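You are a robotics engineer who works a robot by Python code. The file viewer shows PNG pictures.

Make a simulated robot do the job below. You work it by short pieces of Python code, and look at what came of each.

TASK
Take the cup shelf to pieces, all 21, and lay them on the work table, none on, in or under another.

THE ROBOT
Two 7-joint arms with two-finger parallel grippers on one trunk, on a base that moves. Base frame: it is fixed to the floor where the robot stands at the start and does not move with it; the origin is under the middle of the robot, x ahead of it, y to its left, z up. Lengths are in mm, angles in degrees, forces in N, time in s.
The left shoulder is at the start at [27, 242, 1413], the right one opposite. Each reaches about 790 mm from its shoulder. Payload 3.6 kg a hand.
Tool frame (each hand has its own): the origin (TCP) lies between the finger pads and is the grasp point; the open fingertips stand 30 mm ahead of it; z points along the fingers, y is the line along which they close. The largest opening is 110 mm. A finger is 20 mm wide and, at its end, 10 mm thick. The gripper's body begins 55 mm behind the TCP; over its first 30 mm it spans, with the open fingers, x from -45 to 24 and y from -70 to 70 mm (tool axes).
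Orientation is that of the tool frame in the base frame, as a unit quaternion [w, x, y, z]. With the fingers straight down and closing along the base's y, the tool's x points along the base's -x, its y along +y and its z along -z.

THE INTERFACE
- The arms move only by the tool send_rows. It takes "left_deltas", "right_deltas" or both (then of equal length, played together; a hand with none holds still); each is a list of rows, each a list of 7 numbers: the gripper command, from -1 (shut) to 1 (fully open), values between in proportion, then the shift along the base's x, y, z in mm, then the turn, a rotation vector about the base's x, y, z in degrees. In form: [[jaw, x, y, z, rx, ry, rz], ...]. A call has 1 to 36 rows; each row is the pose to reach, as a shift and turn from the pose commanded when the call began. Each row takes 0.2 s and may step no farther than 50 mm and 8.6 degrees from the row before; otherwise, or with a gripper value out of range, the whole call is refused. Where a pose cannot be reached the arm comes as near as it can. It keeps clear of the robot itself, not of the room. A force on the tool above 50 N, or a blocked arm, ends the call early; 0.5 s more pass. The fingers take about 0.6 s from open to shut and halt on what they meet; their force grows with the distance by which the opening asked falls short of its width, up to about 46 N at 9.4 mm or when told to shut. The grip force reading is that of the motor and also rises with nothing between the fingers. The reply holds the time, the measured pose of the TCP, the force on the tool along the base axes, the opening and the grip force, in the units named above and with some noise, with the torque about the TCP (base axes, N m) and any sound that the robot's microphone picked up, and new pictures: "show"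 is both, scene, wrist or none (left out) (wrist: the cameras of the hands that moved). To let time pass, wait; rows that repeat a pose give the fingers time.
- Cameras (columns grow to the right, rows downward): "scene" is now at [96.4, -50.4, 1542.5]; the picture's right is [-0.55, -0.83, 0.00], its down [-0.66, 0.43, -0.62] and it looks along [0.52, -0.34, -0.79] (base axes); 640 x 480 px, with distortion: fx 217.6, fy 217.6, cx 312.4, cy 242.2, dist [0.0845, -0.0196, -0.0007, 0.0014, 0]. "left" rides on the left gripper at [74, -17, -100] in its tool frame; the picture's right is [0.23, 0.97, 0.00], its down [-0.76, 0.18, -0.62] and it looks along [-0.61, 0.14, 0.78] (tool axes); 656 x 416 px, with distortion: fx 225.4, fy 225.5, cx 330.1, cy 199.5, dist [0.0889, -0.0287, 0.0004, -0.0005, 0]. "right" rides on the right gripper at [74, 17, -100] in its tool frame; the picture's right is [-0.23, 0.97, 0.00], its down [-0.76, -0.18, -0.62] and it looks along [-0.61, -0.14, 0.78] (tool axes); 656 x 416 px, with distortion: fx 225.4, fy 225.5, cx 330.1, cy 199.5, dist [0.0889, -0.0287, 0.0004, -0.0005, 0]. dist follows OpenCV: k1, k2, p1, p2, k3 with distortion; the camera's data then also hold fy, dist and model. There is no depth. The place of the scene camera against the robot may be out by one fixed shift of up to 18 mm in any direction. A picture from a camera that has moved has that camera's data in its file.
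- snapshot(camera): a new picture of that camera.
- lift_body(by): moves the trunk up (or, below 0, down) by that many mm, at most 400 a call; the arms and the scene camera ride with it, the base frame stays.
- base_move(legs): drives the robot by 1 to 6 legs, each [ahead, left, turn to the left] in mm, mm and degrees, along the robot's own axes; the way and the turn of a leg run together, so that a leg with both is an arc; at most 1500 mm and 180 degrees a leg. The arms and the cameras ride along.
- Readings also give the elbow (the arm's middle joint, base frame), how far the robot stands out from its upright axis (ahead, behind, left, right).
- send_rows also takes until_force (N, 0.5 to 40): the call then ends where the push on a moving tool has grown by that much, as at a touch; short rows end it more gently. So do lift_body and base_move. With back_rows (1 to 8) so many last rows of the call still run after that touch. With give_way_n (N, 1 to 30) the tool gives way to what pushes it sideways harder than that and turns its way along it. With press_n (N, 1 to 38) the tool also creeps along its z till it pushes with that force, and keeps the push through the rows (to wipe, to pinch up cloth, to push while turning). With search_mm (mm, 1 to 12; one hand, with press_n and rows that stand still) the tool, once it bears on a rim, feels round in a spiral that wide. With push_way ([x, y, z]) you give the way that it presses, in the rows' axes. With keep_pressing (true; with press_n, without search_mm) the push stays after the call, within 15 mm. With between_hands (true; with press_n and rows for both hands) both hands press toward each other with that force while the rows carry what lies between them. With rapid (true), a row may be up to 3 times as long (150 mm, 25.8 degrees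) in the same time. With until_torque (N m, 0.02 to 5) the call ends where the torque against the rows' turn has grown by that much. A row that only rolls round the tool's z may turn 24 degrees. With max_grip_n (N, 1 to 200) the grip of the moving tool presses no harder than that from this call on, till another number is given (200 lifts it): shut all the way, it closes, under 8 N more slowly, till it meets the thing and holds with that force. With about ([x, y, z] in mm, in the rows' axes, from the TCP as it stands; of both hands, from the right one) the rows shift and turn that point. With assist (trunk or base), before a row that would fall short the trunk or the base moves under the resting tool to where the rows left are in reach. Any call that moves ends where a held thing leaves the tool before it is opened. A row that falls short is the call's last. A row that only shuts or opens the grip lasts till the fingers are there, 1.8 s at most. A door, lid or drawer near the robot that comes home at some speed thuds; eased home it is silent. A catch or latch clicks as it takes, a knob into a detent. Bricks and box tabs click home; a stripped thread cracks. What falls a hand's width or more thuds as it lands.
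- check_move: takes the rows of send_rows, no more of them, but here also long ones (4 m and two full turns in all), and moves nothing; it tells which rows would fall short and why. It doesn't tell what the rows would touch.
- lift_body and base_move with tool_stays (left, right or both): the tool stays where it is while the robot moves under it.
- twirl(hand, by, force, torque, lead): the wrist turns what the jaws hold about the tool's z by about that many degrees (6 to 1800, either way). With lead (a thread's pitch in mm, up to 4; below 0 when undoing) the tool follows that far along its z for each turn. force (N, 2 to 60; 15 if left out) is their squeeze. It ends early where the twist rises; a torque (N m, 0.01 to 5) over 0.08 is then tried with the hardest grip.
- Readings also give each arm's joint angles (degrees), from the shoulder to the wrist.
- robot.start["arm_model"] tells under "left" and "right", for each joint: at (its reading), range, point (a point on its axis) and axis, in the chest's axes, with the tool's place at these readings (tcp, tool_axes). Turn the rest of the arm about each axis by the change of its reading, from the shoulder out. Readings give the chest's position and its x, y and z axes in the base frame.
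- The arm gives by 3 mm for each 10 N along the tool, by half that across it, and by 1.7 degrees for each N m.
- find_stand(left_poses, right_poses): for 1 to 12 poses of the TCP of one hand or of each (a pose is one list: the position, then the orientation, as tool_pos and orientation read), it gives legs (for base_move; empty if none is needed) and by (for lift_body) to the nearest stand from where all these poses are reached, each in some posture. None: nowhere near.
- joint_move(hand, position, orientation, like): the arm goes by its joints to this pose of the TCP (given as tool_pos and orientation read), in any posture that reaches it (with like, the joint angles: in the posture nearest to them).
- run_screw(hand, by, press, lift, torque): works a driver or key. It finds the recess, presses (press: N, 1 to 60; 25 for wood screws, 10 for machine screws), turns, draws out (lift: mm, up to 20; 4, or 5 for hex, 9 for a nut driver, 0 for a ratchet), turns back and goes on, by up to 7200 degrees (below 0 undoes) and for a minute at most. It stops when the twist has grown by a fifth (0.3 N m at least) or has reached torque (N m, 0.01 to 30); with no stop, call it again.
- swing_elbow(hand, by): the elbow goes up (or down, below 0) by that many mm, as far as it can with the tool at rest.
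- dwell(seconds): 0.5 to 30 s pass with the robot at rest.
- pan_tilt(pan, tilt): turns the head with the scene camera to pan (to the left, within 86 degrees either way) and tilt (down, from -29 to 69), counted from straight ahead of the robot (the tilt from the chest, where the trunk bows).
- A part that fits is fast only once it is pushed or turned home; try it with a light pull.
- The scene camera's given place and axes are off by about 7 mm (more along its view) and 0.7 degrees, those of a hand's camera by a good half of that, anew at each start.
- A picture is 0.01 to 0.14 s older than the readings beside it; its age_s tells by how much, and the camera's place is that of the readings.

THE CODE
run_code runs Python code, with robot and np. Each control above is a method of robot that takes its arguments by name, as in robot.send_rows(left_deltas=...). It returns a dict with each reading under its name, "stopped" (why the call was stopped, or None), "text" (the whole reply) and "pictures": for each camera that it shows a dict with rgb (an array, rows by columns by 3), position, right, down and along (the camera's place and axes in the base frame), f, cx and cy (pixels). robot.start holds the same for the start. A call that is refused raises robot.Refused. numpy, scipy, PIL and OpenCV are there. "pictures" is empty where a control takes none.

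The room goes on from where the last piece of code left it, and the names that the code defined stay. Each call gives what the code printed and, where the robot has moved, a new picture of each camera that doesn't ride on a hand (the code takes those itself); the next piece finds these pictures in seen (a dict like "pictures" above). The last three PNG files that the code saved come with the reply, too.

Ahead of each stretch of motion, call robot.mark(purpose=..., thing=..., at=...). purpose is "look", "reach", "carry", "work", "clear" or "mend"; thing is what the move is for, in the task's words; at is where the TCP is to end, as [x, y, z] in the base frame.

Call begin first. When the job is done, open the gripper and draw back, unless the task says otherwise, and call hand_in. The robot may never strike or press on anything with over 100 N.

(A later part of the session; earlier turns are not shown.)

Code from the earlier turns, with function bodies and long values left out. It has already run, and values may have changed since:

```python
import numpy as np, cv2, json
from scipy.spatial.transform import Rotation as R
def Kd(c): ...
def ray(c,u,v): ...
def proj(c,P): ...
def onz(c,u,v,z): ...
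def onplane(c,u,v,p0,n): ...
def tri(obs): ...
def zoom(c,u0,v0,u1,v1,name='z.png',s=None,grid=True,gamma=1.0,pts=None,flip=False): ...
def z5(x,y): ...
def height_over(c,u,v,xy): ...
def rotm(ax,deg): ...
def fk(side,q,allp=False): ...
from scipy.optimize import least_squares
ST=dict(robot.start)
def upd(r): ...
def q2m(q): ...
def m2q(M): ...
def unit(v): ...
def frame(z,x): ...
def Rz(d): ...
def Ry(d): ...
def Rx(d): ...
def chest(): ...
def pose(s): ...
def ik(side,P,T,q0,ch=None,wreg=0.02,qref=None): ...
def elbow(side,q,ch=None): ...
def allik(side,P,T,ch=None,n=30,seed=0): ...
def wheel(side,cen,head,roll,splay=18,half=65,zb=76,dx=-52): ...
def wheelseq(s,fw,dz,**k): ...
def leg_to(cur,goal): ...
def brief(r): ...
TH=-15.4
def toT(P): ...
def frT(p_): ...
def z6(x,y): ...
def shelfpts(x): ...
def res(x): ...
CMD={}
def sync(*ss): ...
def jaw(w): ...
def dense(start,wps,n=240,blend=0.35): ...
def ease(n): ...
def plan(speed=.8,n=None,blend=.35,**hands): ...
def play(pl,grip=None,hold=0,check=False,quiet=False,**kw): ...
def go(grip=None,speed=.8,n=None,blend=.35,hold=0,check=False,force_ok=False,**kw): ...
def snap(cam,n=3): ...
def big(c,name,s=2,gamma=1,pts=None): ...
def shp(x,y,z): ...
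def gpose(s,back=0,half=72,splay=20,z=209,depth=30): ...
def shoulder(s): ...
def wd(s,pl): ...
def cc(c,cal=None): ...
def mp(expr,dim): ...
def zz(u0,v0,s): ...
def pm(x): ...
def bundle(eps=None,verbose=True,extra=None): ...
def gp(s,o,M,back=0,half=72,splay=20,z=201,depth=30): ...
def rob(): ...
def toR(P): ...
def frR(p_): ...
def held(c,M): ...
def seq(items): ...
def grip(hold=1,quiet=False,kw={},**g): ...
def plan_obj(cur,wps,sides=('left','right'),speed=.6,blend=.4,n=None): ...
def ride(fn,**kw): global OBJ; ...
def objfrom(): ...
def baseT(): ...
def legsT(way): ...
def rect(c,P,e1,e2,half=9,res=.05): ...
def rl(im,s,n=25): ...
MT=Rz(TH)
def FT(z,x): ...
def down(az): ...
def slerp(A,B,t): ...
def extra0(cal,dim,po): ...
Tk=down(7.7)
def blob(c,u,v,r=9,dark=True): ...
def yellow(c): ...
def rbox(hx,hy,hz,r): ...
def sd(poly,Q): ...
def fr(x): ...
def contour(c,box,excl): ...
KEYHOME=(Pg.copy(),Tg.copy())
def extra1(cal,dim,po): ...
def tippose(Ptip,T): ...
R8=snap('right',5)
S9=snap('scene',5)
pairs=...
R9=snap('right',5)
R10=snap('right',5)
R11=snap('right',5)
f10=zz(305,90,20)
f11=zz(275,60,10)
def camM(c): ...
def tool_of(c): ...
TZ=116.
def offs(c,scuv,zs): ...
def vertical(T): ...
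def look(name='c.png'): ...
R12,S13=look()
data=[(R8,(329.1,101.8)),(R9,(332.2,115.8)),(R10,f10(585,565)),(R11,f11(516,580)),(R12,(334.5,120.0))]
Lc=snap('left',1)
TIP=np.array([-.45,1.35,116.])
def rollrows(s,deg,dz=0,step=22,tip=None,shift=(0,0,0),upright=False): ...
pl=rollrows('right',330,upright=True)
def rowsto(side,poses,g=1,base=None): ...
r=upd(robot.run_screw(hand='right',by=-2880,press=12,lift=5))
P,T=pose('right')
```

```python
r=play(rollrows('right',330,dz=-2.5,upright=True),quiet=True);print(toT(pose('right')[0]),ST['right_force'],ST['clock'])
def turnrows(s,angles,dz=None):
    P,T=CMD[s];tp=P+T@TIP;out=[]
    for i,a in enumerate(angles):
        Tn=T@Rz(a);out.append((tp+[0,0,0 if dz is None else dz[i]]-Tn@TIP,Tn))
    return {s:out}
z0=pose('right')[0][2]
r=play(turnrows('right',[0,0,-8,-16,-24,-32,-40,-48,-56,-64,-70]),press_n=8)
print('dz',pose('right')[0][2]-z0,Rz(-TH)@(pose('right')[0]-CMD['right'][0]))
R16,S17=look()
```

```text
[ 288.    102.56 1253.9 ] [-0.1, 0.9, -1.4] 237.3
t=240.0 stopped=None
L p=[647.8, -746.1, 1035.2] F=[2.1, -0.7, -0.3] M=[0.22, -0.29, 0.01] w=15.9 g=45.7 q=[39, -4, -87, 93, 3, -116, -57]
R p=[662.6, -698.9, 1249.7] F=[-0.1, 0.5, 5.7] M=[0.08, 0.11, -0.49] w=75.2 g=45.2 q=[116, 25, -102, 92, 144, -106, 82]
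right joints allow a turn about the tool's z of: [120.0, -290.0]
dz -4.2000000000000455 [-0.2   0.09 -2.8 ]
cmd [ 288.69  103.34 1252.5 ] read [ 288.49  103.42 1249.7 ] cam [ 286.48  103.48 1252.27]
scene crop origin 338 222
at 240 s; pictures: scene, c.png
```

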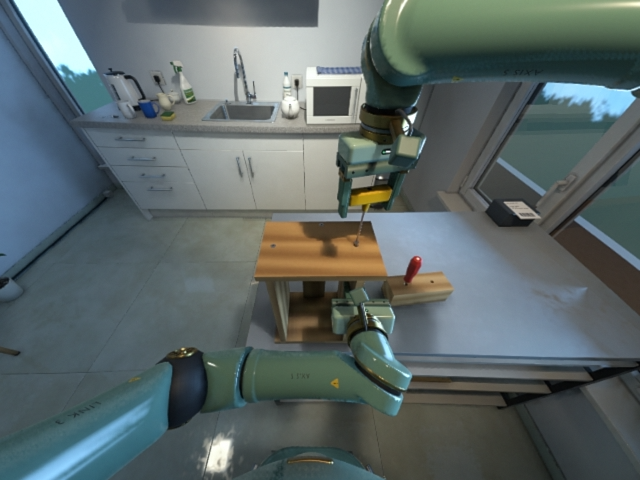

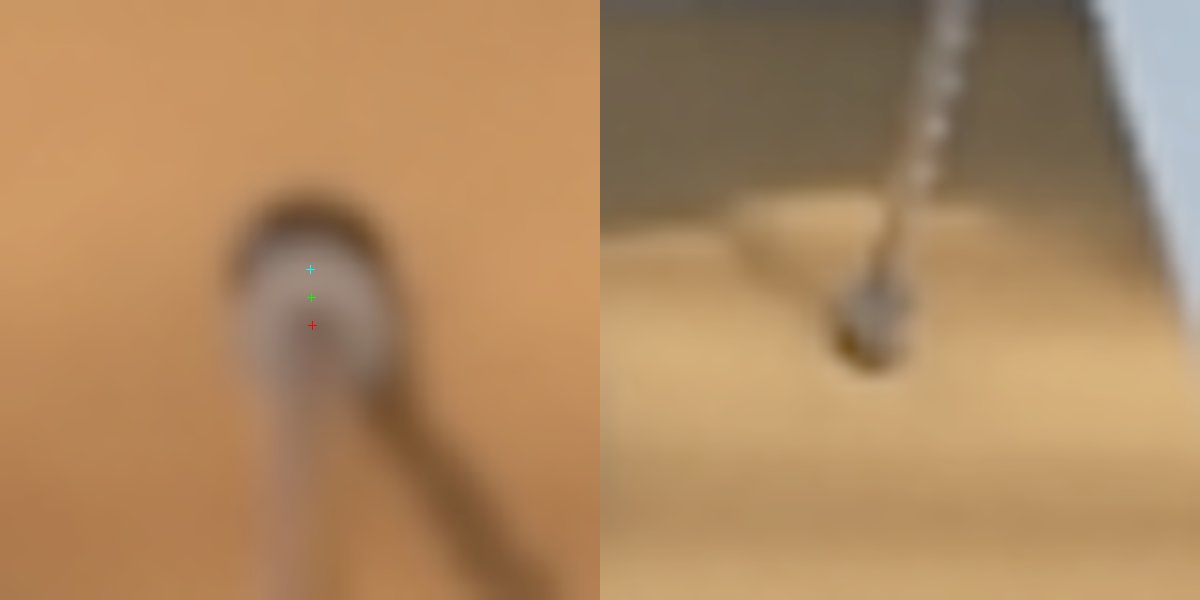

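```python
def ramp(total,first=(0,0,5,12,21,33),vmax=22):
    a=list(first);v=a[-1]-a[-2] if len(a)>1 else 0
    while a[-1]<total-1e-6:
        rem=total-a[-1];v=min(vmax,v+6,max(6,np.sqrt(2*7*rem)-3),rem);a.append(a[-1]+v)
    return [-x for x in a]
def status(tag):
    P,T=pose('right');print(tag,'t',ST['clock'],'tip',toT(P+T@TIP).round(1),'F',(Rz(-TH)@ST['right_force']).round(1),'M',ST['right_torque'],'J',ST['right_joint angles'][5:],'lean',(Rz(-TH)@T[:,2])[:2].round(3))
def back(deg,up=7.5,down=3.0):
    P,T=CMD['right'];tp=P+T@TIP;rows=[]
    for a,z in[(1.5,up*.45),(2,up)]:
        Tn=T@Rz(a);rows.append((tp+[0,0,z]-Tn@TIP,Tn))
    A=ramp(deg-2,first=(0,6))[1:]
    for i,a in enumerate(A):
        Tn=T@Rz(2-a);z=up-down*np.clip((i-len(A)+4)/3,0,1);rows.append((tp+[0,0,z]-Tn@TIP,Tn))
    return play({'right':rows},quiet=True)
r=play(turnrows('right',ramp(240,first=(0,6))[1:]),press_n=6,quiet=True);status('end')
for k in range(2):
    r=back(308);status('back')
    r=play(turnrows('right',ramp(308)),press_n=7,quiet=True);status('end');print(r['stopped'])
R17,S18=look()
```

```text
end t 243.1 tip [ 286.4  103.1 1136.5] F [-1.8  0.1  6.2] M [-0.04, 0.2, -0.47] J [-164.6, -112.8] lean [-0. -0.]
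back t 247.2 tip [ 285.4  104.8 1138.5] F [-0.7 -0.7 -1.8] M [0.02, 0.12, -0.02] J [-91.2, 136.2] lean [-0. -0.]
end t 251.6 tip [ 285.6  103.6 1138.3] F [-0.5 -0.4  5.3] M [-0.07, 0.13, -0.39] J [-164.7, -112.2] lean [-0.  0.]
None
back t 255.7 tip [ 287.8  103.8 1142. ] F [0.8 0.1 3. ] M [0.02, -0.1, 0.05] J [-91.3, 136.3] lean [0.   0.01]
end t 260.2 tip [ 286.5  103.9 1141.1] F [-2.5 -1.4  4.9] M [-0.02, 0.39, -0.37] J [-164.7, -112.9] lean [-0.01 -0.  ]
None
cmd [ 286.52  102.18 1261.5 ] read [ 286.62  102.7  1257.1 ] cam [ 285.55  101.58 1257.77]
scene crop origin 339 220
at 260 s; pictures: scene, c.png
```

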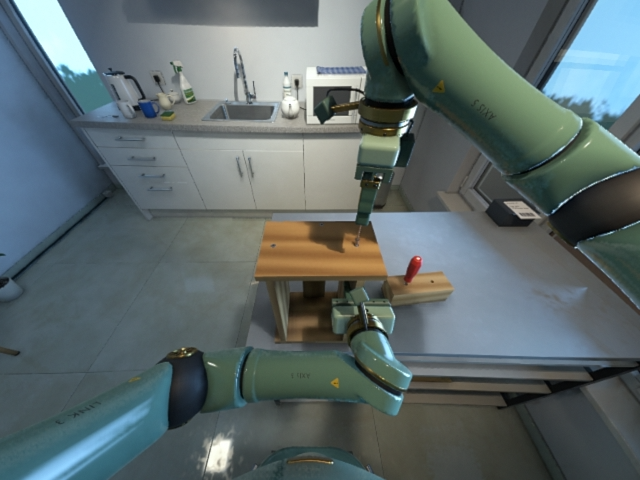

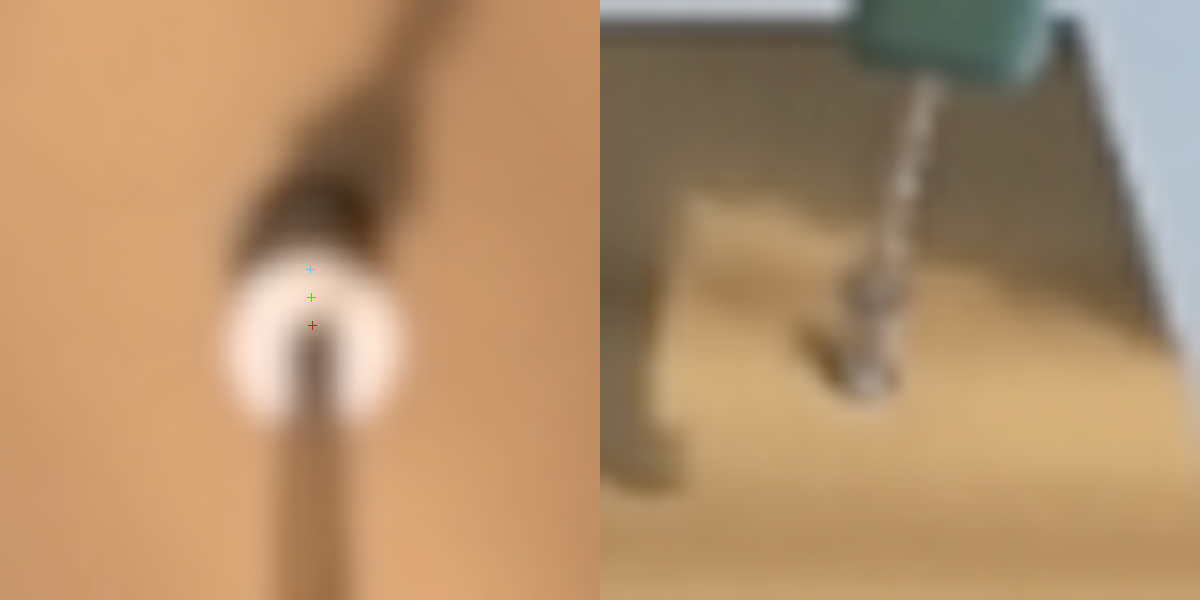

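```python
def strokes(nmax,stop=.08,deg=308):
    last=None
    for k in range(nmax):
        r=back(deg)
        if r['stopped']: print('stopped',r['stopped']);return False
        r=play(turnrows('right',ramp(deg)),press_n=6,quiet=True);status('end')
        if r['stopped']: print('stopped',r['stopped']);return False
        if abs(ST['right_torque'][2])<stop: return True
strokes(7,stop=.12)
R18,S19=look()
```

```text
end t 268.9 tip [ 286.2  103.4 1143.7] F [-2.9 -1.9  5.9] M [-0.09, 0.33, -0.3] J [-164.7, -113.2] lean [-0.01  0.  ]
end t 277.4 tip [ 287.3  104.8 1145.3] F [-2.8 -1.4  5.5] M [-0.03, 0.26, -0.26] J [-164.8, -112.8] lean [-0. -0.]
end t 286.1 tip [ 286.7  103.3 1146. ] F [-1.7 -1.6  5.5] M [-0.09, 0.22, -0.28] J [-164.8, -112.9] lean [-0. -0.]
end t 295.3 tip [ 285.7  103.5 1149.1] F [-2.3  0.5  5.1] M [0.09, 0.22, -0.17] J [-164.8, -112.5] lean [-0. -0.]
end t 303.8 tip [ 286.8  103.3 1151.3] F [-3.   0.9  5.9] M [0.14, 0.23, -0.18] J [-164.8, -112.5] lean [-0.  0.]
end t 312.4 tip [ 286.8  103.2 1152.2] F [-1.2  0.3  5.3] M [0.1, 0.13, -0.16] J [-164.9, -112.8] lean [-0.  0.]
end t 321.2 tip [ 286.3  104.3 1154.8] F [-0.3  0.1  6.4] M [-0.05, 0.02, 0.01] J [-165.1, -113.1] lean [-0.    0.01]
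cmd [ 286.52  102.18 1293.  ] read [ 285.56  102.41 1270.8 ] cam [ 285.16  101.5  1271.59]
scene crop origin 341 215
at 321 s; pictures: scene, c.png
```

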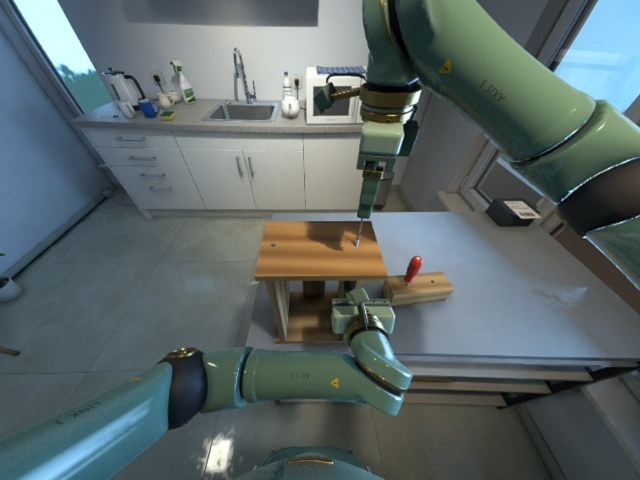

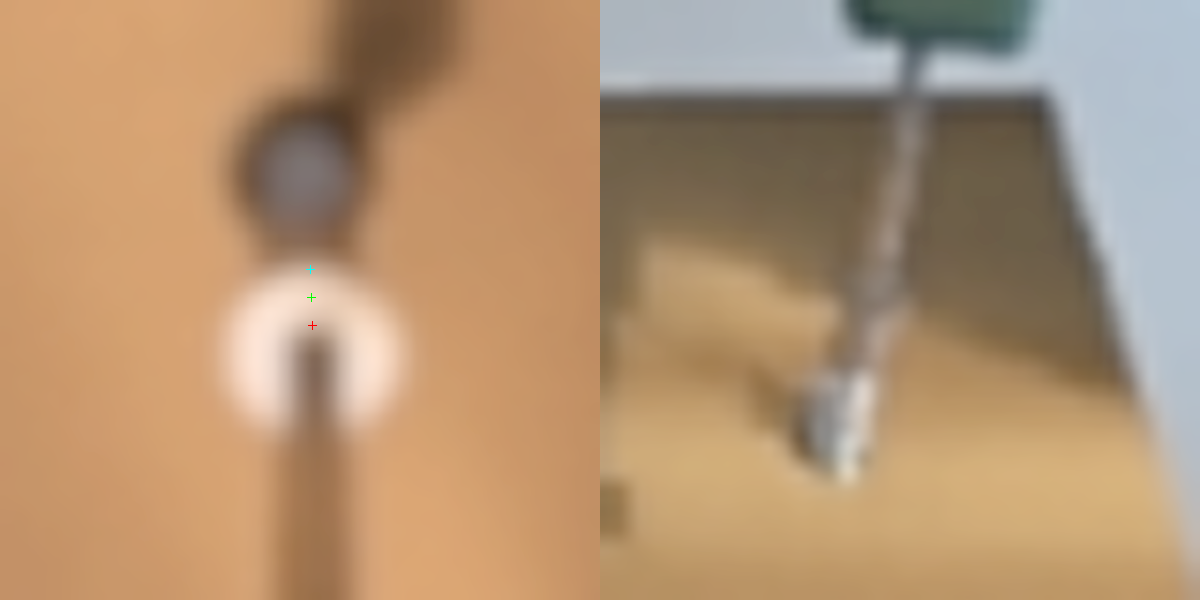

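```python
def resync(s='right'):
    """after pressing calls: commanded height = measured height less the give of the arm"""
    P,T=CMD[s];m=pose(s)[0];CMD[s]=(np.array([P[0],P[1],m[2]-ST[s+'_force'][2]/3.3]),T)
resync()
Sx=snap('scene',4);zoom(cc(Sx),255,205,385,265,'a.png',gamma=.8)
s2=onz(cc(Sx),*blob(Sx,321.5,223,4),1127.5);s3=onz(cc(Sx),*blob(Sx,273,244.5,5),1127.5);print(toT(s2),toT(s3))
for n in('s1','s2','s3'): print(n,toT(onz(cc(R8),*pairs[n][1],1127.5)),toT(onz(cc(S9),*pairs[n][0],1127.5)))
print(toT(onz(cc(R11),432,43.5,1127.5)),toT(onz(cc(R11),*f11(516,580),1127.5)))
def travel(tip_to,deg,clear=1172):
    P,T=CMD['right'];tp=P+T@TIP;tip_to=np.array(tip_to);rows=[]
    for z in(4,10): rows.append((P+[0,0,z],T))
    n=int(np.ceil(abs(deg)/18))+3;top=max(clear,tp[2]+12)
    for f_ in ease(n)[0]:
        Tn=T@Rz(deg*f_);g=np.clip(f_/.8,0,1);g=g*g*(3-2*g);p_=tp+(tip_to-tp)*g
        p_[2]=np.interp(f_,[0,.1,.55,1],[tp[2]+11,top,top,tip_to[2]]);rows.append((p_-Tn@TIP,Tn))
    return {'right':rows}
pl=travel(frT([211.5,172.5,1135.5]),300);print(play(pl,check=True))
```

```text
[ 209.53  176.86 1127.5 ] [ 100.16  101.27 1127.5 ]
s1 [ 287.97  103.7  1127.5 ] [ 281.54  103.15 1127.5 ]
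s2 [ 215.23  171.82 1127.5 ] [ 208.62  171.12 1127.5 ]
s3 [ 105.07  101.88 1127.5 ] [ 101.42  100.66 1127.5 ]
[ 214.45  169.14 1127.5 ] [ 286.07  100.48 1127.5 ]
every row is in reach
at 321 s; pictures: scene, a.png
```

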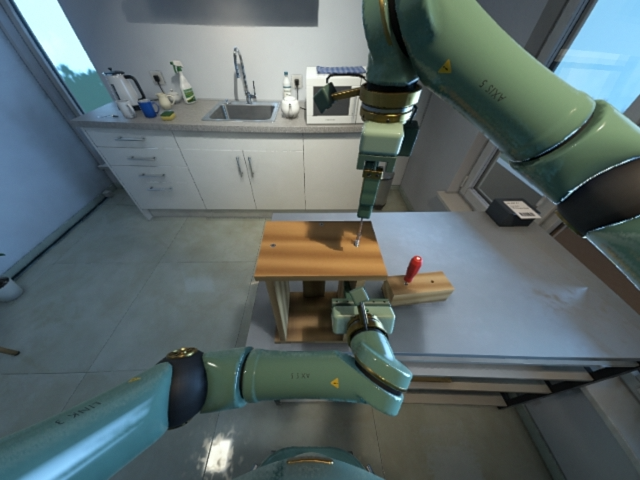

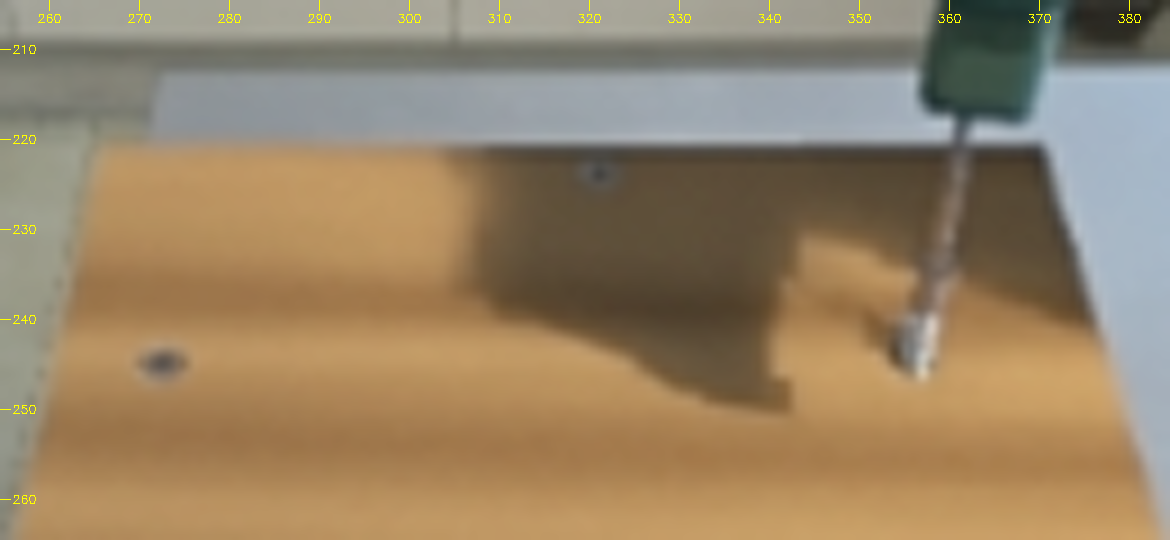

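```python
P,T=CMD['right'];tip1=toT(P+T@TIP);print(tip1);SCR={1:tip1.copy()}
goal=frT([tip1[0]-72.3,tip1[1]+68.3,1127.5+7])
robot.mark(purpose='work',thing='rail screw of the upper side',at=list(goal+[0,0,116]))
r=play(travel(goal,300),hold=2,rapid=True)
def find_head(c,guess=(333.2,118.5),r=5.2):
    """centre of the grey head, by colour, masking the key's shaft"""
    a=c['rgb'][95:140,310:356].astype(float);a=cv2.resize(a,None,fx=8,fy=8,interpolation=cv2.INTER_CUBIC)
    g=a[...,2]/(a[...,0]+1);Y,X=np.mgrid[:a.shape[0],:a.shape[1]];U=310+(X+.5)/8-.5;V=95+(Y+.5)/8-.5
    m=~((abs(U-333.4)<3.0)&(V>118))&(np.hypot(U-guess[0],V-guess[1])<13)
    def f(x):
        d=np.hypot(U[m]-x[0],V[m]-x[1]);return (x[3]+x[4]/(1+np.exp((d-x[2])/.7))-g[m])[::5]
    s=least_squares(f,[*guess,r,np.median(g[m]),.4],loss='soft_l1',f_scale=.05);return s.x
R19,S20=look();h=find_head(R19);print(h,Rz(-TH)@offs(R19,h[:2],1127.5)[0])
```

```text
[ 287.27  103.39 1152.86]
t=326.3 stopped=None
L p=[647.8, -746.1, 1035.1] F=[1.0, -1.3, 0.0] M=[0.2, -0.32, 0.0] w=15.9 g=46.4 q=[39, -4, -87, 92, 3, -116, -57]
R p=[609.8, -616.4, 1249.6] F=[-0.3, 0.3, -0.2] M=[0.01, 0.01, 0.02] w=75.2 g=45.7 q=[114, 4, -106, 61, 149, -107, 130]
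right joints allow a turn about the tool's z of: [50.0, -340.0]
cmd [ 215.64  170.43 1250.5 ] read [ 215.68  168.94 1249.6 ] cam [ 215.21  169.34 1250.28]
scene crop origin 304 202
[332.76 118.2    4.93   0.35   0.35] [-0.07 -0.64 -6.78]
at 326 s; pictures: scene, c.png
```

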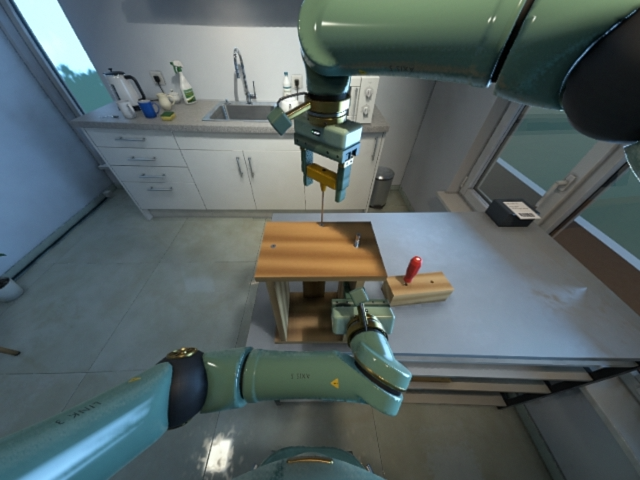

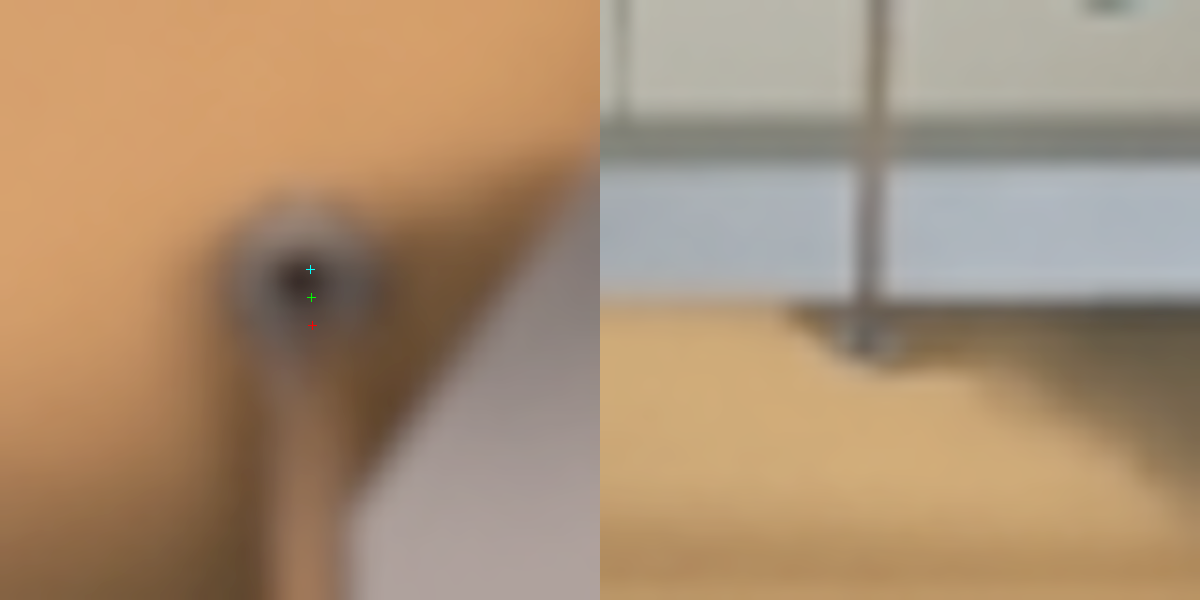

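```python
def seat(d,press=10,gap=1.5):
    P,T=CMD['right'];sh=np.array([d[0],d[1],d[2]+gap]);A=[0,0,0,0,-6,-12,-18,-24,-30,-36,-42,-48,-54,-60,-66,-72,-80,-88]
    r=play({'right':[(P+sh*.6,T),(P+sh,T)]},quiet=True)
    r=play(turnrows('right',A[1:]),press_n=press,quiet=True);status('seat');return r
r=seat(offs(R19,h[:2],1127.5)[0]);brief(r)
R20,S21=look()
```

```text
seat t 330.7 tip [ 214.8  169.6 1123.4] F [-0.8 -0.1 10.4] M [-0.04, 0.0, -0.68] J [-121.7, 54.6] lean [-0.01 -0.  ]
t=330.7 stopped=None
L p=[647.9, -745.9, 1035.2] F=[1.0, 1.2, -0.1] M=[0.1, -0.31, 0.13] w=15.9 g=46.7 q=[39, -4, -87, 92, 3, -116, -57]
R p=[611.2, -615.2, 1239.4] F=[-0.8, 0.1, 10.4] M=[-0.04, 0.0, -0.68] w=75.2 g=45.2 q=[102, 6, -86, 61, 138, -122, 55]
right joints allow a turn about the tool's z of: [140.0, -250.0]
cmd [ 216.18  171.68 1245.22] read [ 216.71  170.47 1239.4 ] cam [ 215.2   171.71 1240.74]
scene crop origin 304 205
at 331 s; pictures: scene, c.png
```

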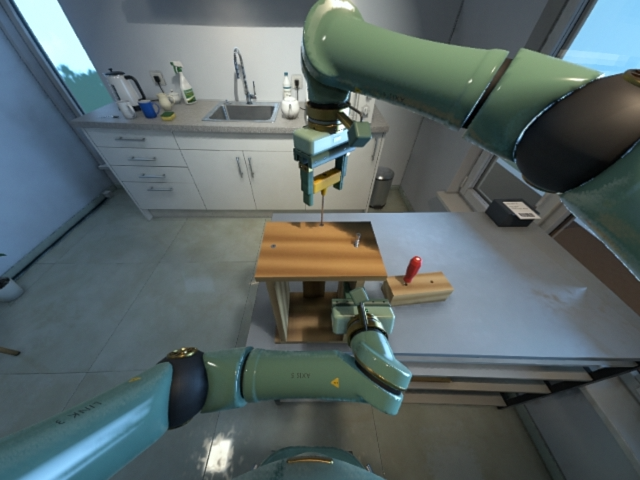

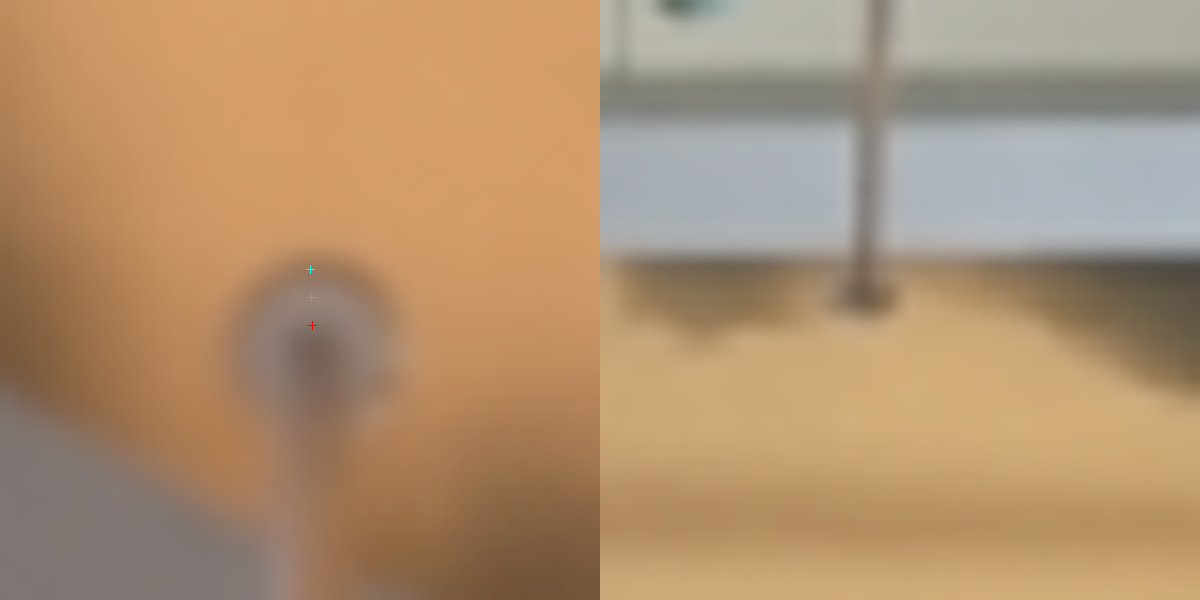

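```python
r=play(turnrows('right',ramp(212,first=(0,6))[1:]),press_n=6,quiet=True);status('end')
strokes(15,stop=.07)
R21,S22=look()
```

```text
end t 333.8 tip [ 213.7  171.3 1125.5] F [-1.8  0.3  5.4] M [0.13, 0.17, -0.62] J [-164.5, -128.2] lean [-0.01  0.01]
end t 342.6 tip [ 213.6  172.3 1127.4] F [-1.5  0.5  5.9] M [0.21, 0.15, -0.63] J [-164.6, -128.0] lean [-0.    0.01]
end t 351.3 tip [ 215.1  171.9 1130.2] F [-0.6  1.5  5.4] M [0.32, 0.13, -0.51] J [-164.5, -127.7] lean [-0.    0.01]
end t 359.8 tip [ 213.3  171.3 1132.9] F [0.3 1.3 4.9] M [0.1, 0.0, -0.48] J [-164.6, -128.5] lean [-0. -0.]
end t 368.4 tip [ 213.6  172.1 1135.2] F [ 0.5 -0.1  4.7] M [-0.02, -0.08, -0.47] J [-164.7, -128.7] lean [ 0. -0.]
end t 377.1 tip [ 215.   173.5 1138.4] F [-0.2  1.3  6. ] M [0.04, 0.04, -0.42] J [-164.7, -128.7] lean [-0. -0.]
end t 385.8 tip [ 215.1  173.  1139.9] F [0.6 0.2 6.2] M [0.01, 0.01, -0.39] J [-164.7, -128.8] lean [-0.  0.]
end t 394.2 tip [ 214.   172.5 1142.8] F [0.2 0.1 5.6] M [0.03, 0.01, -0.3] J [-164.8, -128.8] lean [0. 0.]
end t 402.7 tip [ 213.9  172.5 1147.2] F [-0.1  0.3  5.2] M [0.15, -0.01, -0.26] J [-164.9, -128.4] lean [-0.    0.01]
end t 411.1 tip [ 214.8  172.3 1147. ] F [-0.6  0.8  5.1] M [0.09, 0.05, -0.21] J [-164.8, -128.3] lean [-0.    0.01]
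end t 420.1 tip [ 214.4  171.5 1149.8] F [-0.2  0.3  5. ] M [0.06, -0.06, -0.19] J [-164.9, -128.8] lean [0. 0.]
end t 428.8 tip [ 214.1  171.1 1153.2] F [1.1 0.3 4.8] M [0.01, -0.07, -0.15] J [-164.9, -129.0] lean [ 0. -0.]
end t 437.5 tip [ 214.7  170.4 1152.9] F [0.2 0.1 5.9] M [-0.01, 0.04, 0.02] J [-164.8, -128.8] lean [-0.  0.]
cmd [ 214.15  169.84 1299.22] read [ 213.91  168.97 1268.9 ] cam [ 212.26  168.6  1271.47]
scene crop origin 304 195
at 437 s; pictures: scene, c.png
```

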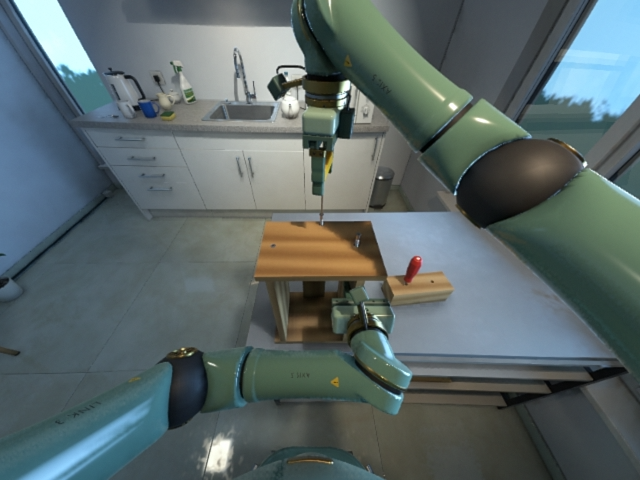

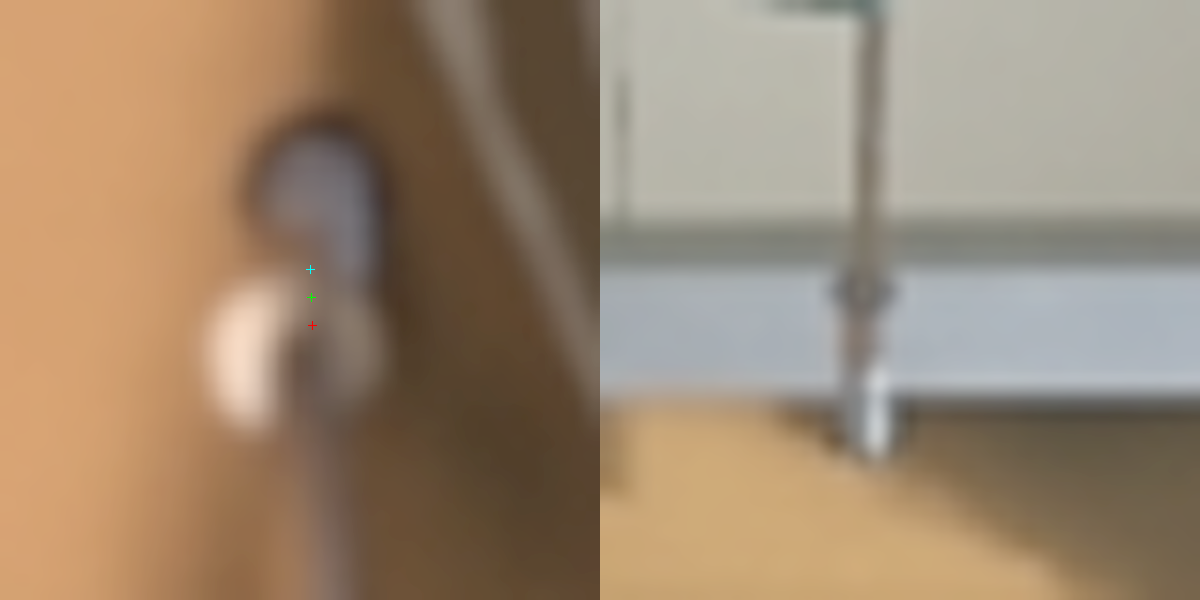

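```python
resync();P,T=CMD['right'];tip2=toT(P+T@TIP);SCR[2]=tip2.copy();print(tip2)
goal=frT([tip1[0]-182,tip1[1]-3.5,1127.5+7])
robot.mark(purpose='work',thing='third screw of the upper side',at=list(goal+[0,0,116]))
pl=travel(goal,292);t=play(pl,check=True);print(t)
if 'short' not in t:
    r=play(pl,hold=2,rapid=True)
    R22,S23=look();h=find_head(R22);print(h,Rz(-TH)@offs(R22,h[:2],1127.5)[0]);zoom(cc(R22),290,100,380,230,'b.png',gamma=.7)
```

```text
[ 214.9   171.05 1151.11]
every row is in reach
t=442.3 stopped=None
L p=[647.8, -745.7, 1035.2] F=[1.4, 0.3, 0.4] M=[0.11, -0.33, -0.32] w=15.9 g=45.9 q=[39, -4, -87, 93, 3, -116, -58]
R p=[483.9, -655.5, 1251.1] F=[-0.3, 0.3, -0.8] M=[0.02, -0.02, 0.03] w=74.7 g=44.7 q=[116, -8, -104, 63, 151, -105, 136]
right joints allow a turn about the tool's z of: [40.0, -350.0]
cmd [ 106.11   98.74 1250.5 ] read [ 104.68   97.81 1251.1 ] cam [ 104.89   98.15 1250.36]
scene crop origin 254 223
[331.93 123.73   5.12   0.34   0.3 ] [ 4.62  2.36 -6.86]
at 442 s; pictures: scene, c.png, b.png
```

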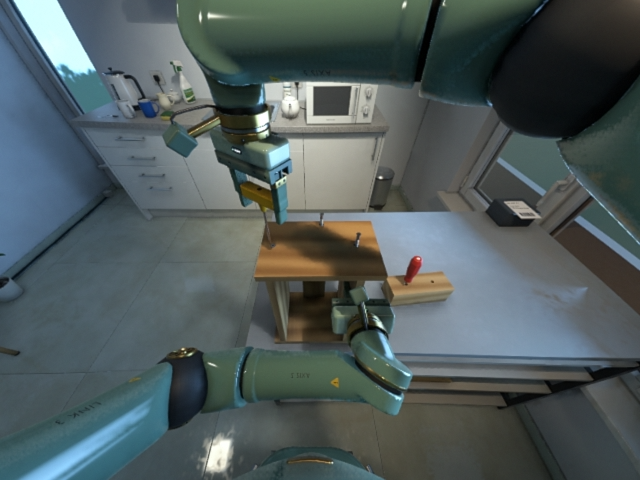

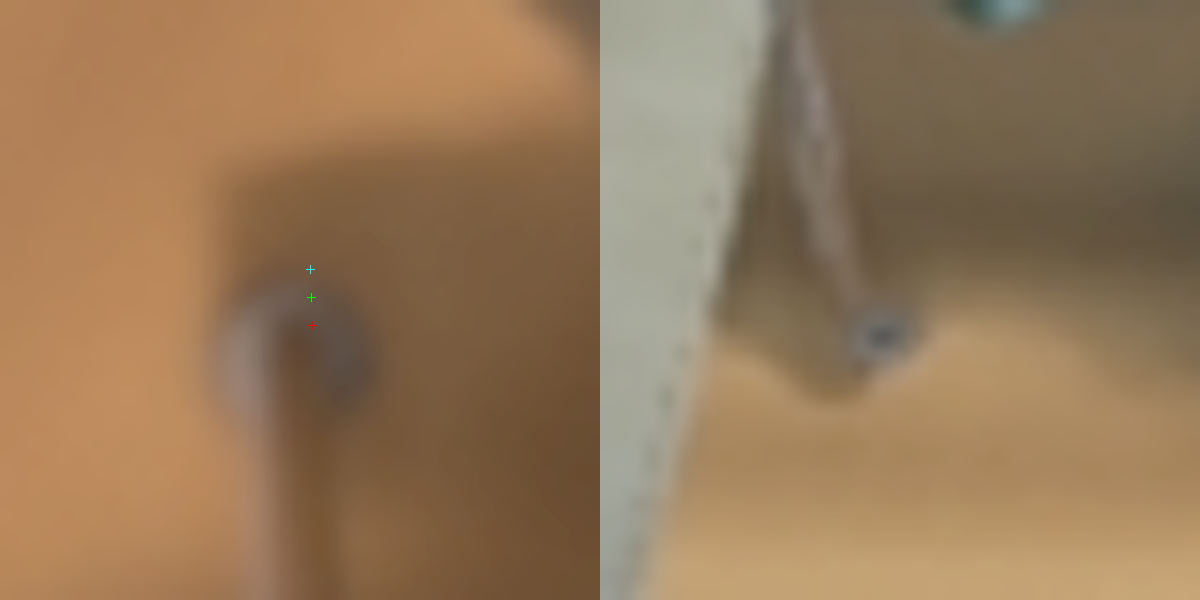

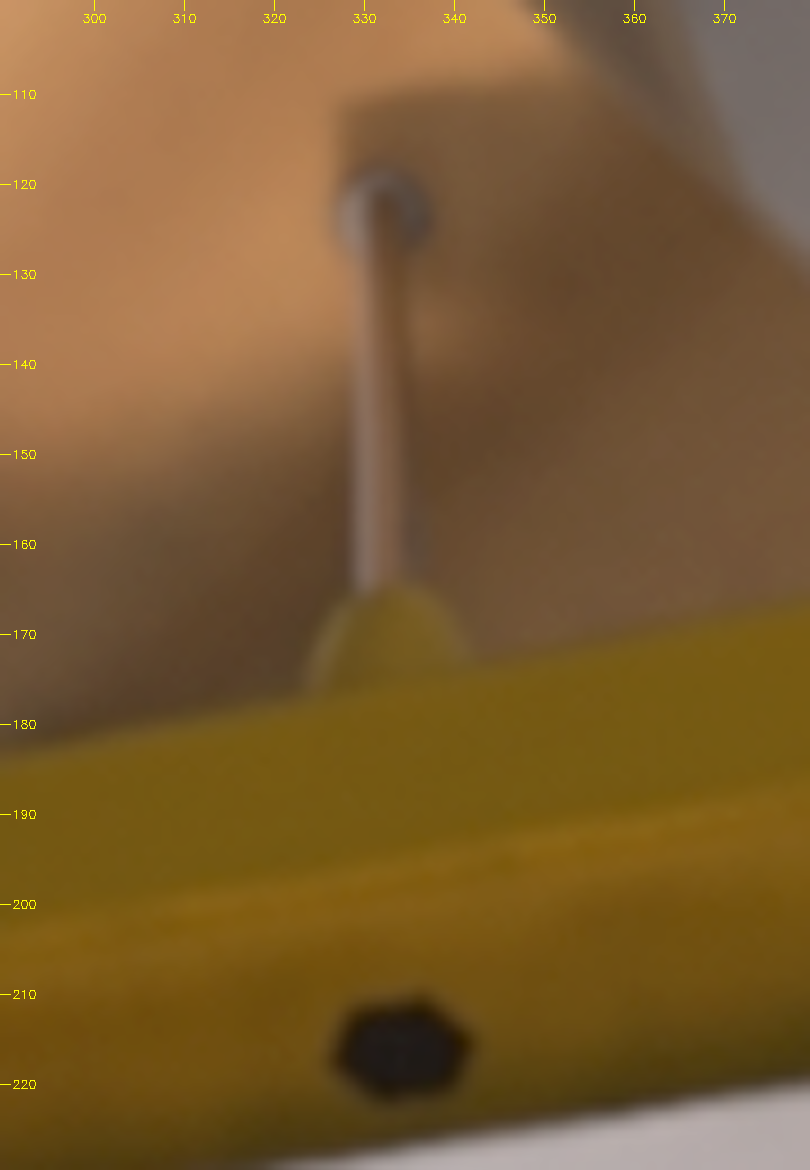

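```python
TIP=np.array([-.9,.4,113.5]);TZ=113.5;TIPUV=(332.3,122.6)
d,tp=offs(R22,(332.1,123.7),1127.5);print(Rz(-TH)@d)
P,T=CMD['right'];r=go(right=[(P+d+[0,0,4],T)],n=2,hold=2,quiet=True)
R23,S24=look()
h=find_head(R23,(332.3,121));print(h,Rz(-TH)@offs(R23,h[:2],1127.5)[0])
```

```text
[ 3.51  2.97 -9.36]
cmd [ 109.62  101.7  1245.14] read [ 109.71  100.65 1244.7 ] cam [ 109.1   100.52 1246.56]
scene crop origin 257 223
[333.09 120.35   4.93   0.35   0.46] [-0.6   0.53 -5.56]
at 443 s; pictures: scene, c.png
```

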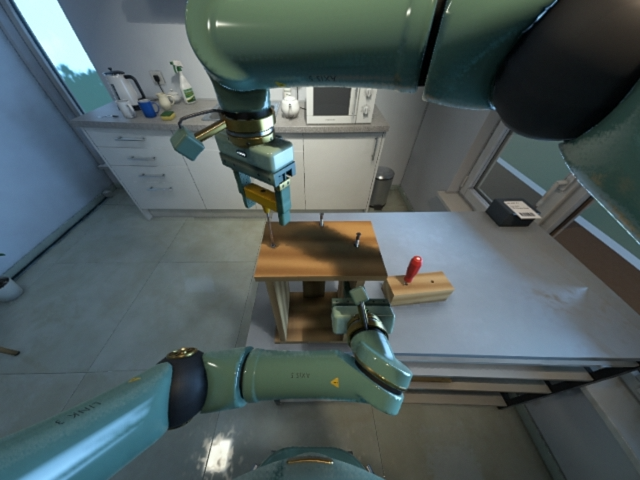

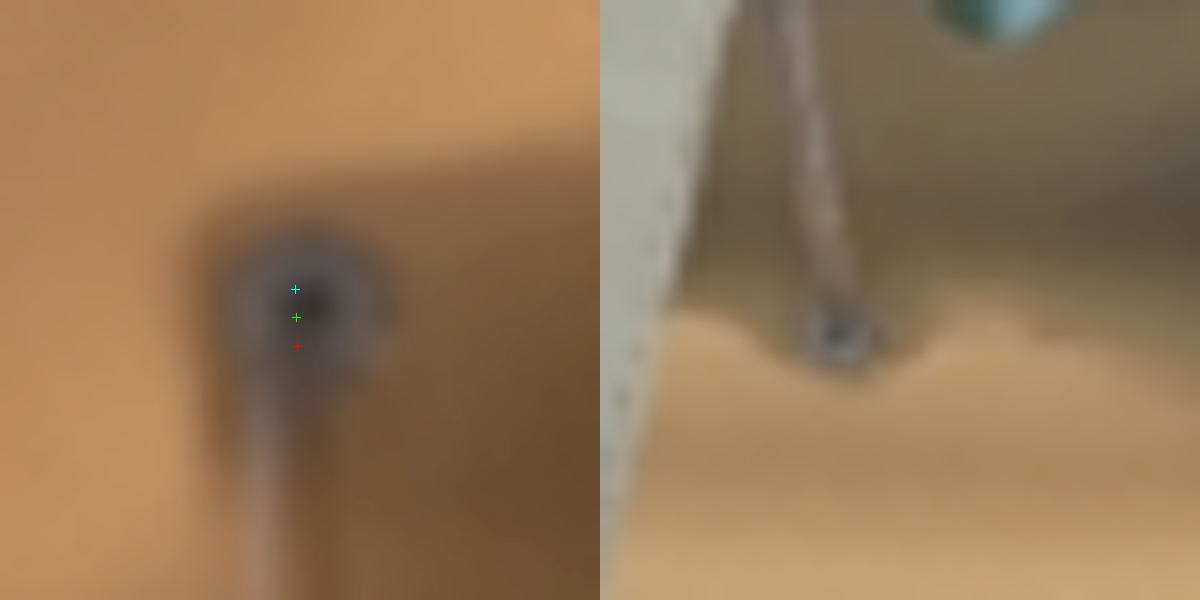

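```python
r=seat(offs(R23,h[:2],1127.5)[0],gap=1.5)
if abs(ST['right_torque'][2])>.3:
    r=play(turnrows('right',ramp(212,first=(0,6))[1:]),press_n=6,quiet=True);status('end')
    strokes(15,stop=.07)
R24,S25=look()
```

```text
seat t 448.2 tip [ 109.8  100.7 1125.6] F [ 1.9 -3.1  8.7] M [-0.3, -0.04, -0.7] J [-121.3, 61.2] lean [-0.   -0.01]
end t 451.2 tip [ 109.2  101.9 1126.8] F [1.7 0.5 4.3] M [-0.09, -0.08, -0.62] J [-164.6, -121.4] lean [0.01 0.  ]
end t 460.1 tip [ 109.4  101.8 1130. ] F [ 1.5 -1.2  4.1] M [-0.19, -0.01, -0.6] J [-164.6, -121.3] lean [ 0. -0.]
end t 468.6 tip [ 109.6  101.7 1132.3] F [ 2.1 -0.9  7.2] M [-0.23, -0.25, -0.59] J [-164.5, -121.1] lean [ 0. -0.]
end t 477.3 tip [ 109.6  102.7 1135.4] F [0.2 0.4 7.3] M [0.05, -0.11, -0.2] J [-164.6, -120.8] lean [-0.    0.01]
end t 485.9 tip [ 109.6  102.  1136.9] F [1.6 0.2 4.5] M [-0.08, -0.25, -0.44] J [-164.7, -120.9] lean [0.01 0.01]
end t 494.6 tip [ 109.   101.8 1139.3] F [1.  0.4 6.1] M [0.11, -0.19, -0.39] J [-164.8, -120.7] lean [0.   0.01]
end t 503.3 tip [ 109.6  100.7 1142.7] F [2.1 1.1 5. ] M [0.02, -0.16, -0.35] J [-164.8, -121.1] lean [-0.  0.]
end t 512.0 tip [ 108.5  101.9 1144.5] F [0.8 1.2 6.4] M [-0.02, -0.16, -0.23] J [-164.8, -121.7] lean [ 0. -0.]
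end t 520.7 tip [ 109.4  101.6 1147.7] F [2.7 0.8 5.8] M [-0.01, -0.24, -0.25] J [-164.7, -121.4] lean [0.01 0.01]
end t 529.6 tip [ 109.   102.1 1149.7] F [2.3 1.2 6.2] M [0.0, -0.19, -0.2] J [-164.9, -121.3] lean [0. 0.]
end t 538.3 tip [ 107.5  103.1 1151.8] F [0.3 1.4 5.4] M [0.04, -0.1, -0.16] J [-164.9, -121.5] lean [0. 0.]
end t 546.7 tip [ 107.2  102.8 1154.2] F [0.8 0.  5.5] M [0.03, -0.07, -0.14] J [-164.9, -121.4] lean [0. 0.]
end t 555.6 tip [ 108.3  102.3 1155.1] F [ 0.2 -0.4  5.9] M [-0.03, 0.03, 0.01] J [-165.0, -121.5] lean [-0.  0.]
cmd [ 108.27  102.89 1295.07] read [ 107.6   101.52 1268.6 ] cam [ 107.43  100.6  1269.25]
scene crop origin 255 216
at 556 s; pictures: scene, c.png
```

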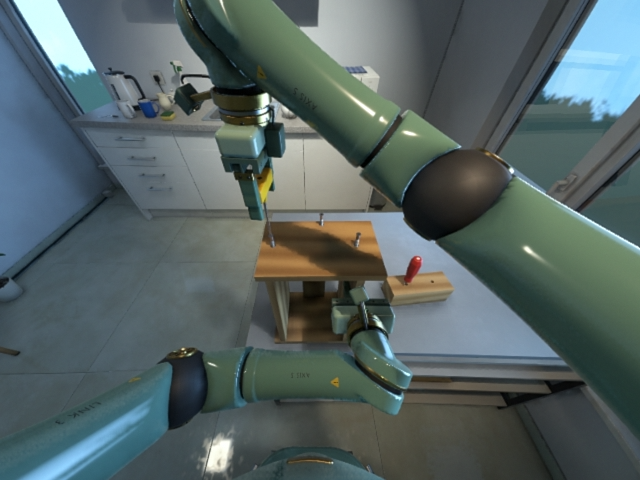

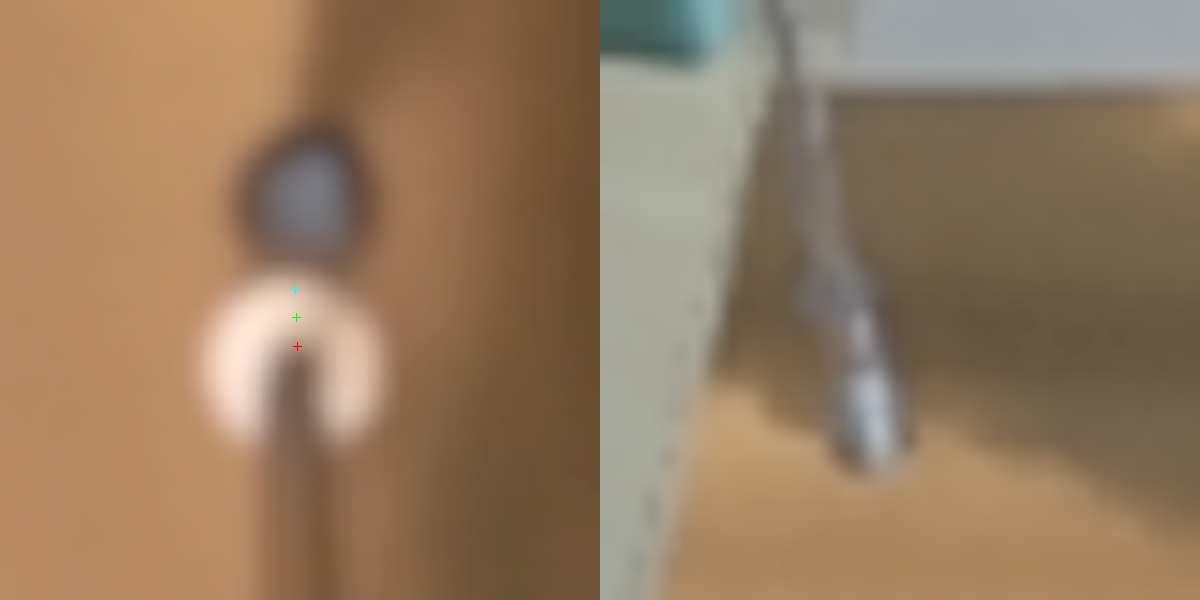

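```python
resync();P,T=CMD['right'];SCR[3]=toT(P+T@TIP)
az=lambda T:np.degrees(np.arctan2(*(MT.T@T[:,0])[[1,0]]))
print(az(T))
HOLE=frT([574.3,192.5,865])
w=[(P+[0,0,24],T),(frT([300,110,1300]),slerp(T,Tk,.4)),(frT([540,170,1230]),slerp(T,Tk,.9)),(HOLE+[0,0,150+50],Tk),tippose(HOLE+[0,0,14],Tk)]
print(go(right=w,check=True))
robot.mark(purpose='carry',thing='hex key',at=list(KEYHOME[0]))
r=play({'right':[(P+[0,0,5],T),(P+[0,0,12],T)]},quiet=True)
r=go(right=w,speed=.85,hold=2)
R25,S26=look()
```

```text
174.5660130884931
every row is in reach
t=563.6 stopped=None
L p=[647.3, -745.5, 1035.5] F=[-1.5, -0.6, -0.8] M=[0.14, -0.3, 0.11] w=15.9 g=45.9 q=[39, -4, -87, 93, 4, -116, -57]
R p=[961.5, -690.4, 992.4] F=[0.6, 0.3, -0.1] M=[-0.01, 0.0, 0.03] w=74.7 g=44.3 q=[82, 43, -100, 59, 116, -84, -57]
right joints allow a turn about the tool's z of: [240.0, -120.0]
cmd [575.14 193.02 992.5 ] read [574.4  190.99 992.4 ] cam [574.29 191.48 993.02]
scene crop origin 413 259
at 564 s; pictures: scene, c.png
```

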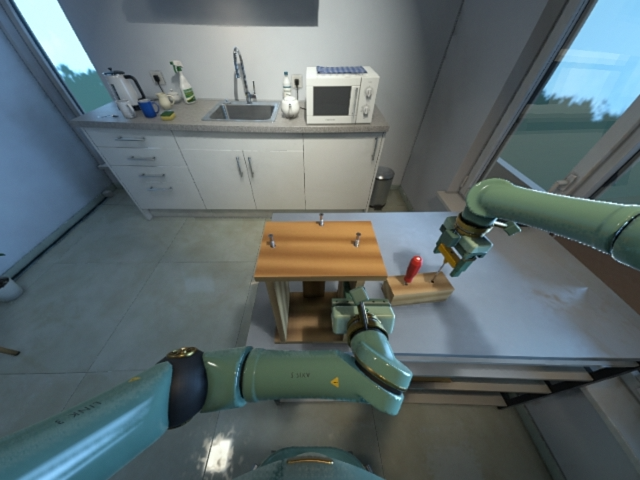

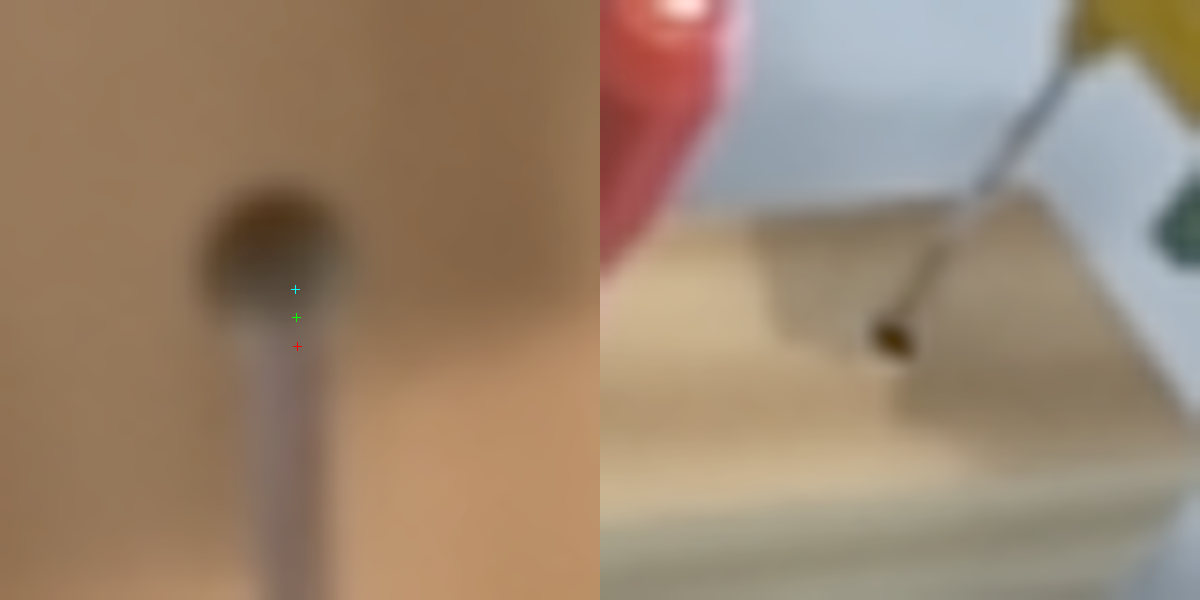

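```python
d,_=offs(R25,(331.0,117.0),865);print(Rz(-TH)@d)
P,T=CMD['right'];P1=P+[d[0],d[1],-8];P2=P+[d[0],d[1],-26]
r=play({'right':[(P+(P1-P)*.5,T),(P1,T),(P1+[0,0,-5],T),(P1+[0,0,-10],T),(P1+[0,0,-14],T),(P2,T)]},until_force=4)
if not r['stopped']:
    r=go(right=[(np.array([P2[0],P2[1],918.5]),T)],speed=.3,hold=1)
```

```text
[  0.26   1.17 -14.52]
t=565.3 stopped=None
L p=[647.3, -745.6, 1035.6] F=[-1.1, -0.6, -0.1] M=[-0.06, -0.26, 0.02] w=15.9 g=46.1 q=[39, -4, -87, 93, 4, -116, -57]
R p=[961.5, -688.3, 966.2] F=[0.5, 0.2, -1.5] M=[-0.02, 0.02, 0.0] w=74.7 g=44.4 q=[78, 41, -99, 55, 115, -81, -60]
right joints allow a turn about the tool's z of: [240.0, -110.0]
t=566.8 stopped=None
L p=[647.3, -745.6, 1035.6] F=[-0.4, -0.5, -0.3] M=[0.06, -0.26, 0.31] w=15.9 g=46.4 q=[39, -4, -87, 93, 4, -116, -57]
R p=[961.1, -689.4, 918.3] F=[0.3, -0.2, -0.7] M=[0.02, -0.03, 0.01] w=74.7 g=44.7 q=[72, 36, -97, 46, 113, -76, -66]
right joints allow a turn about the tool's z of: [250.0, -100.0]
at 567 s; pictures: scene
```

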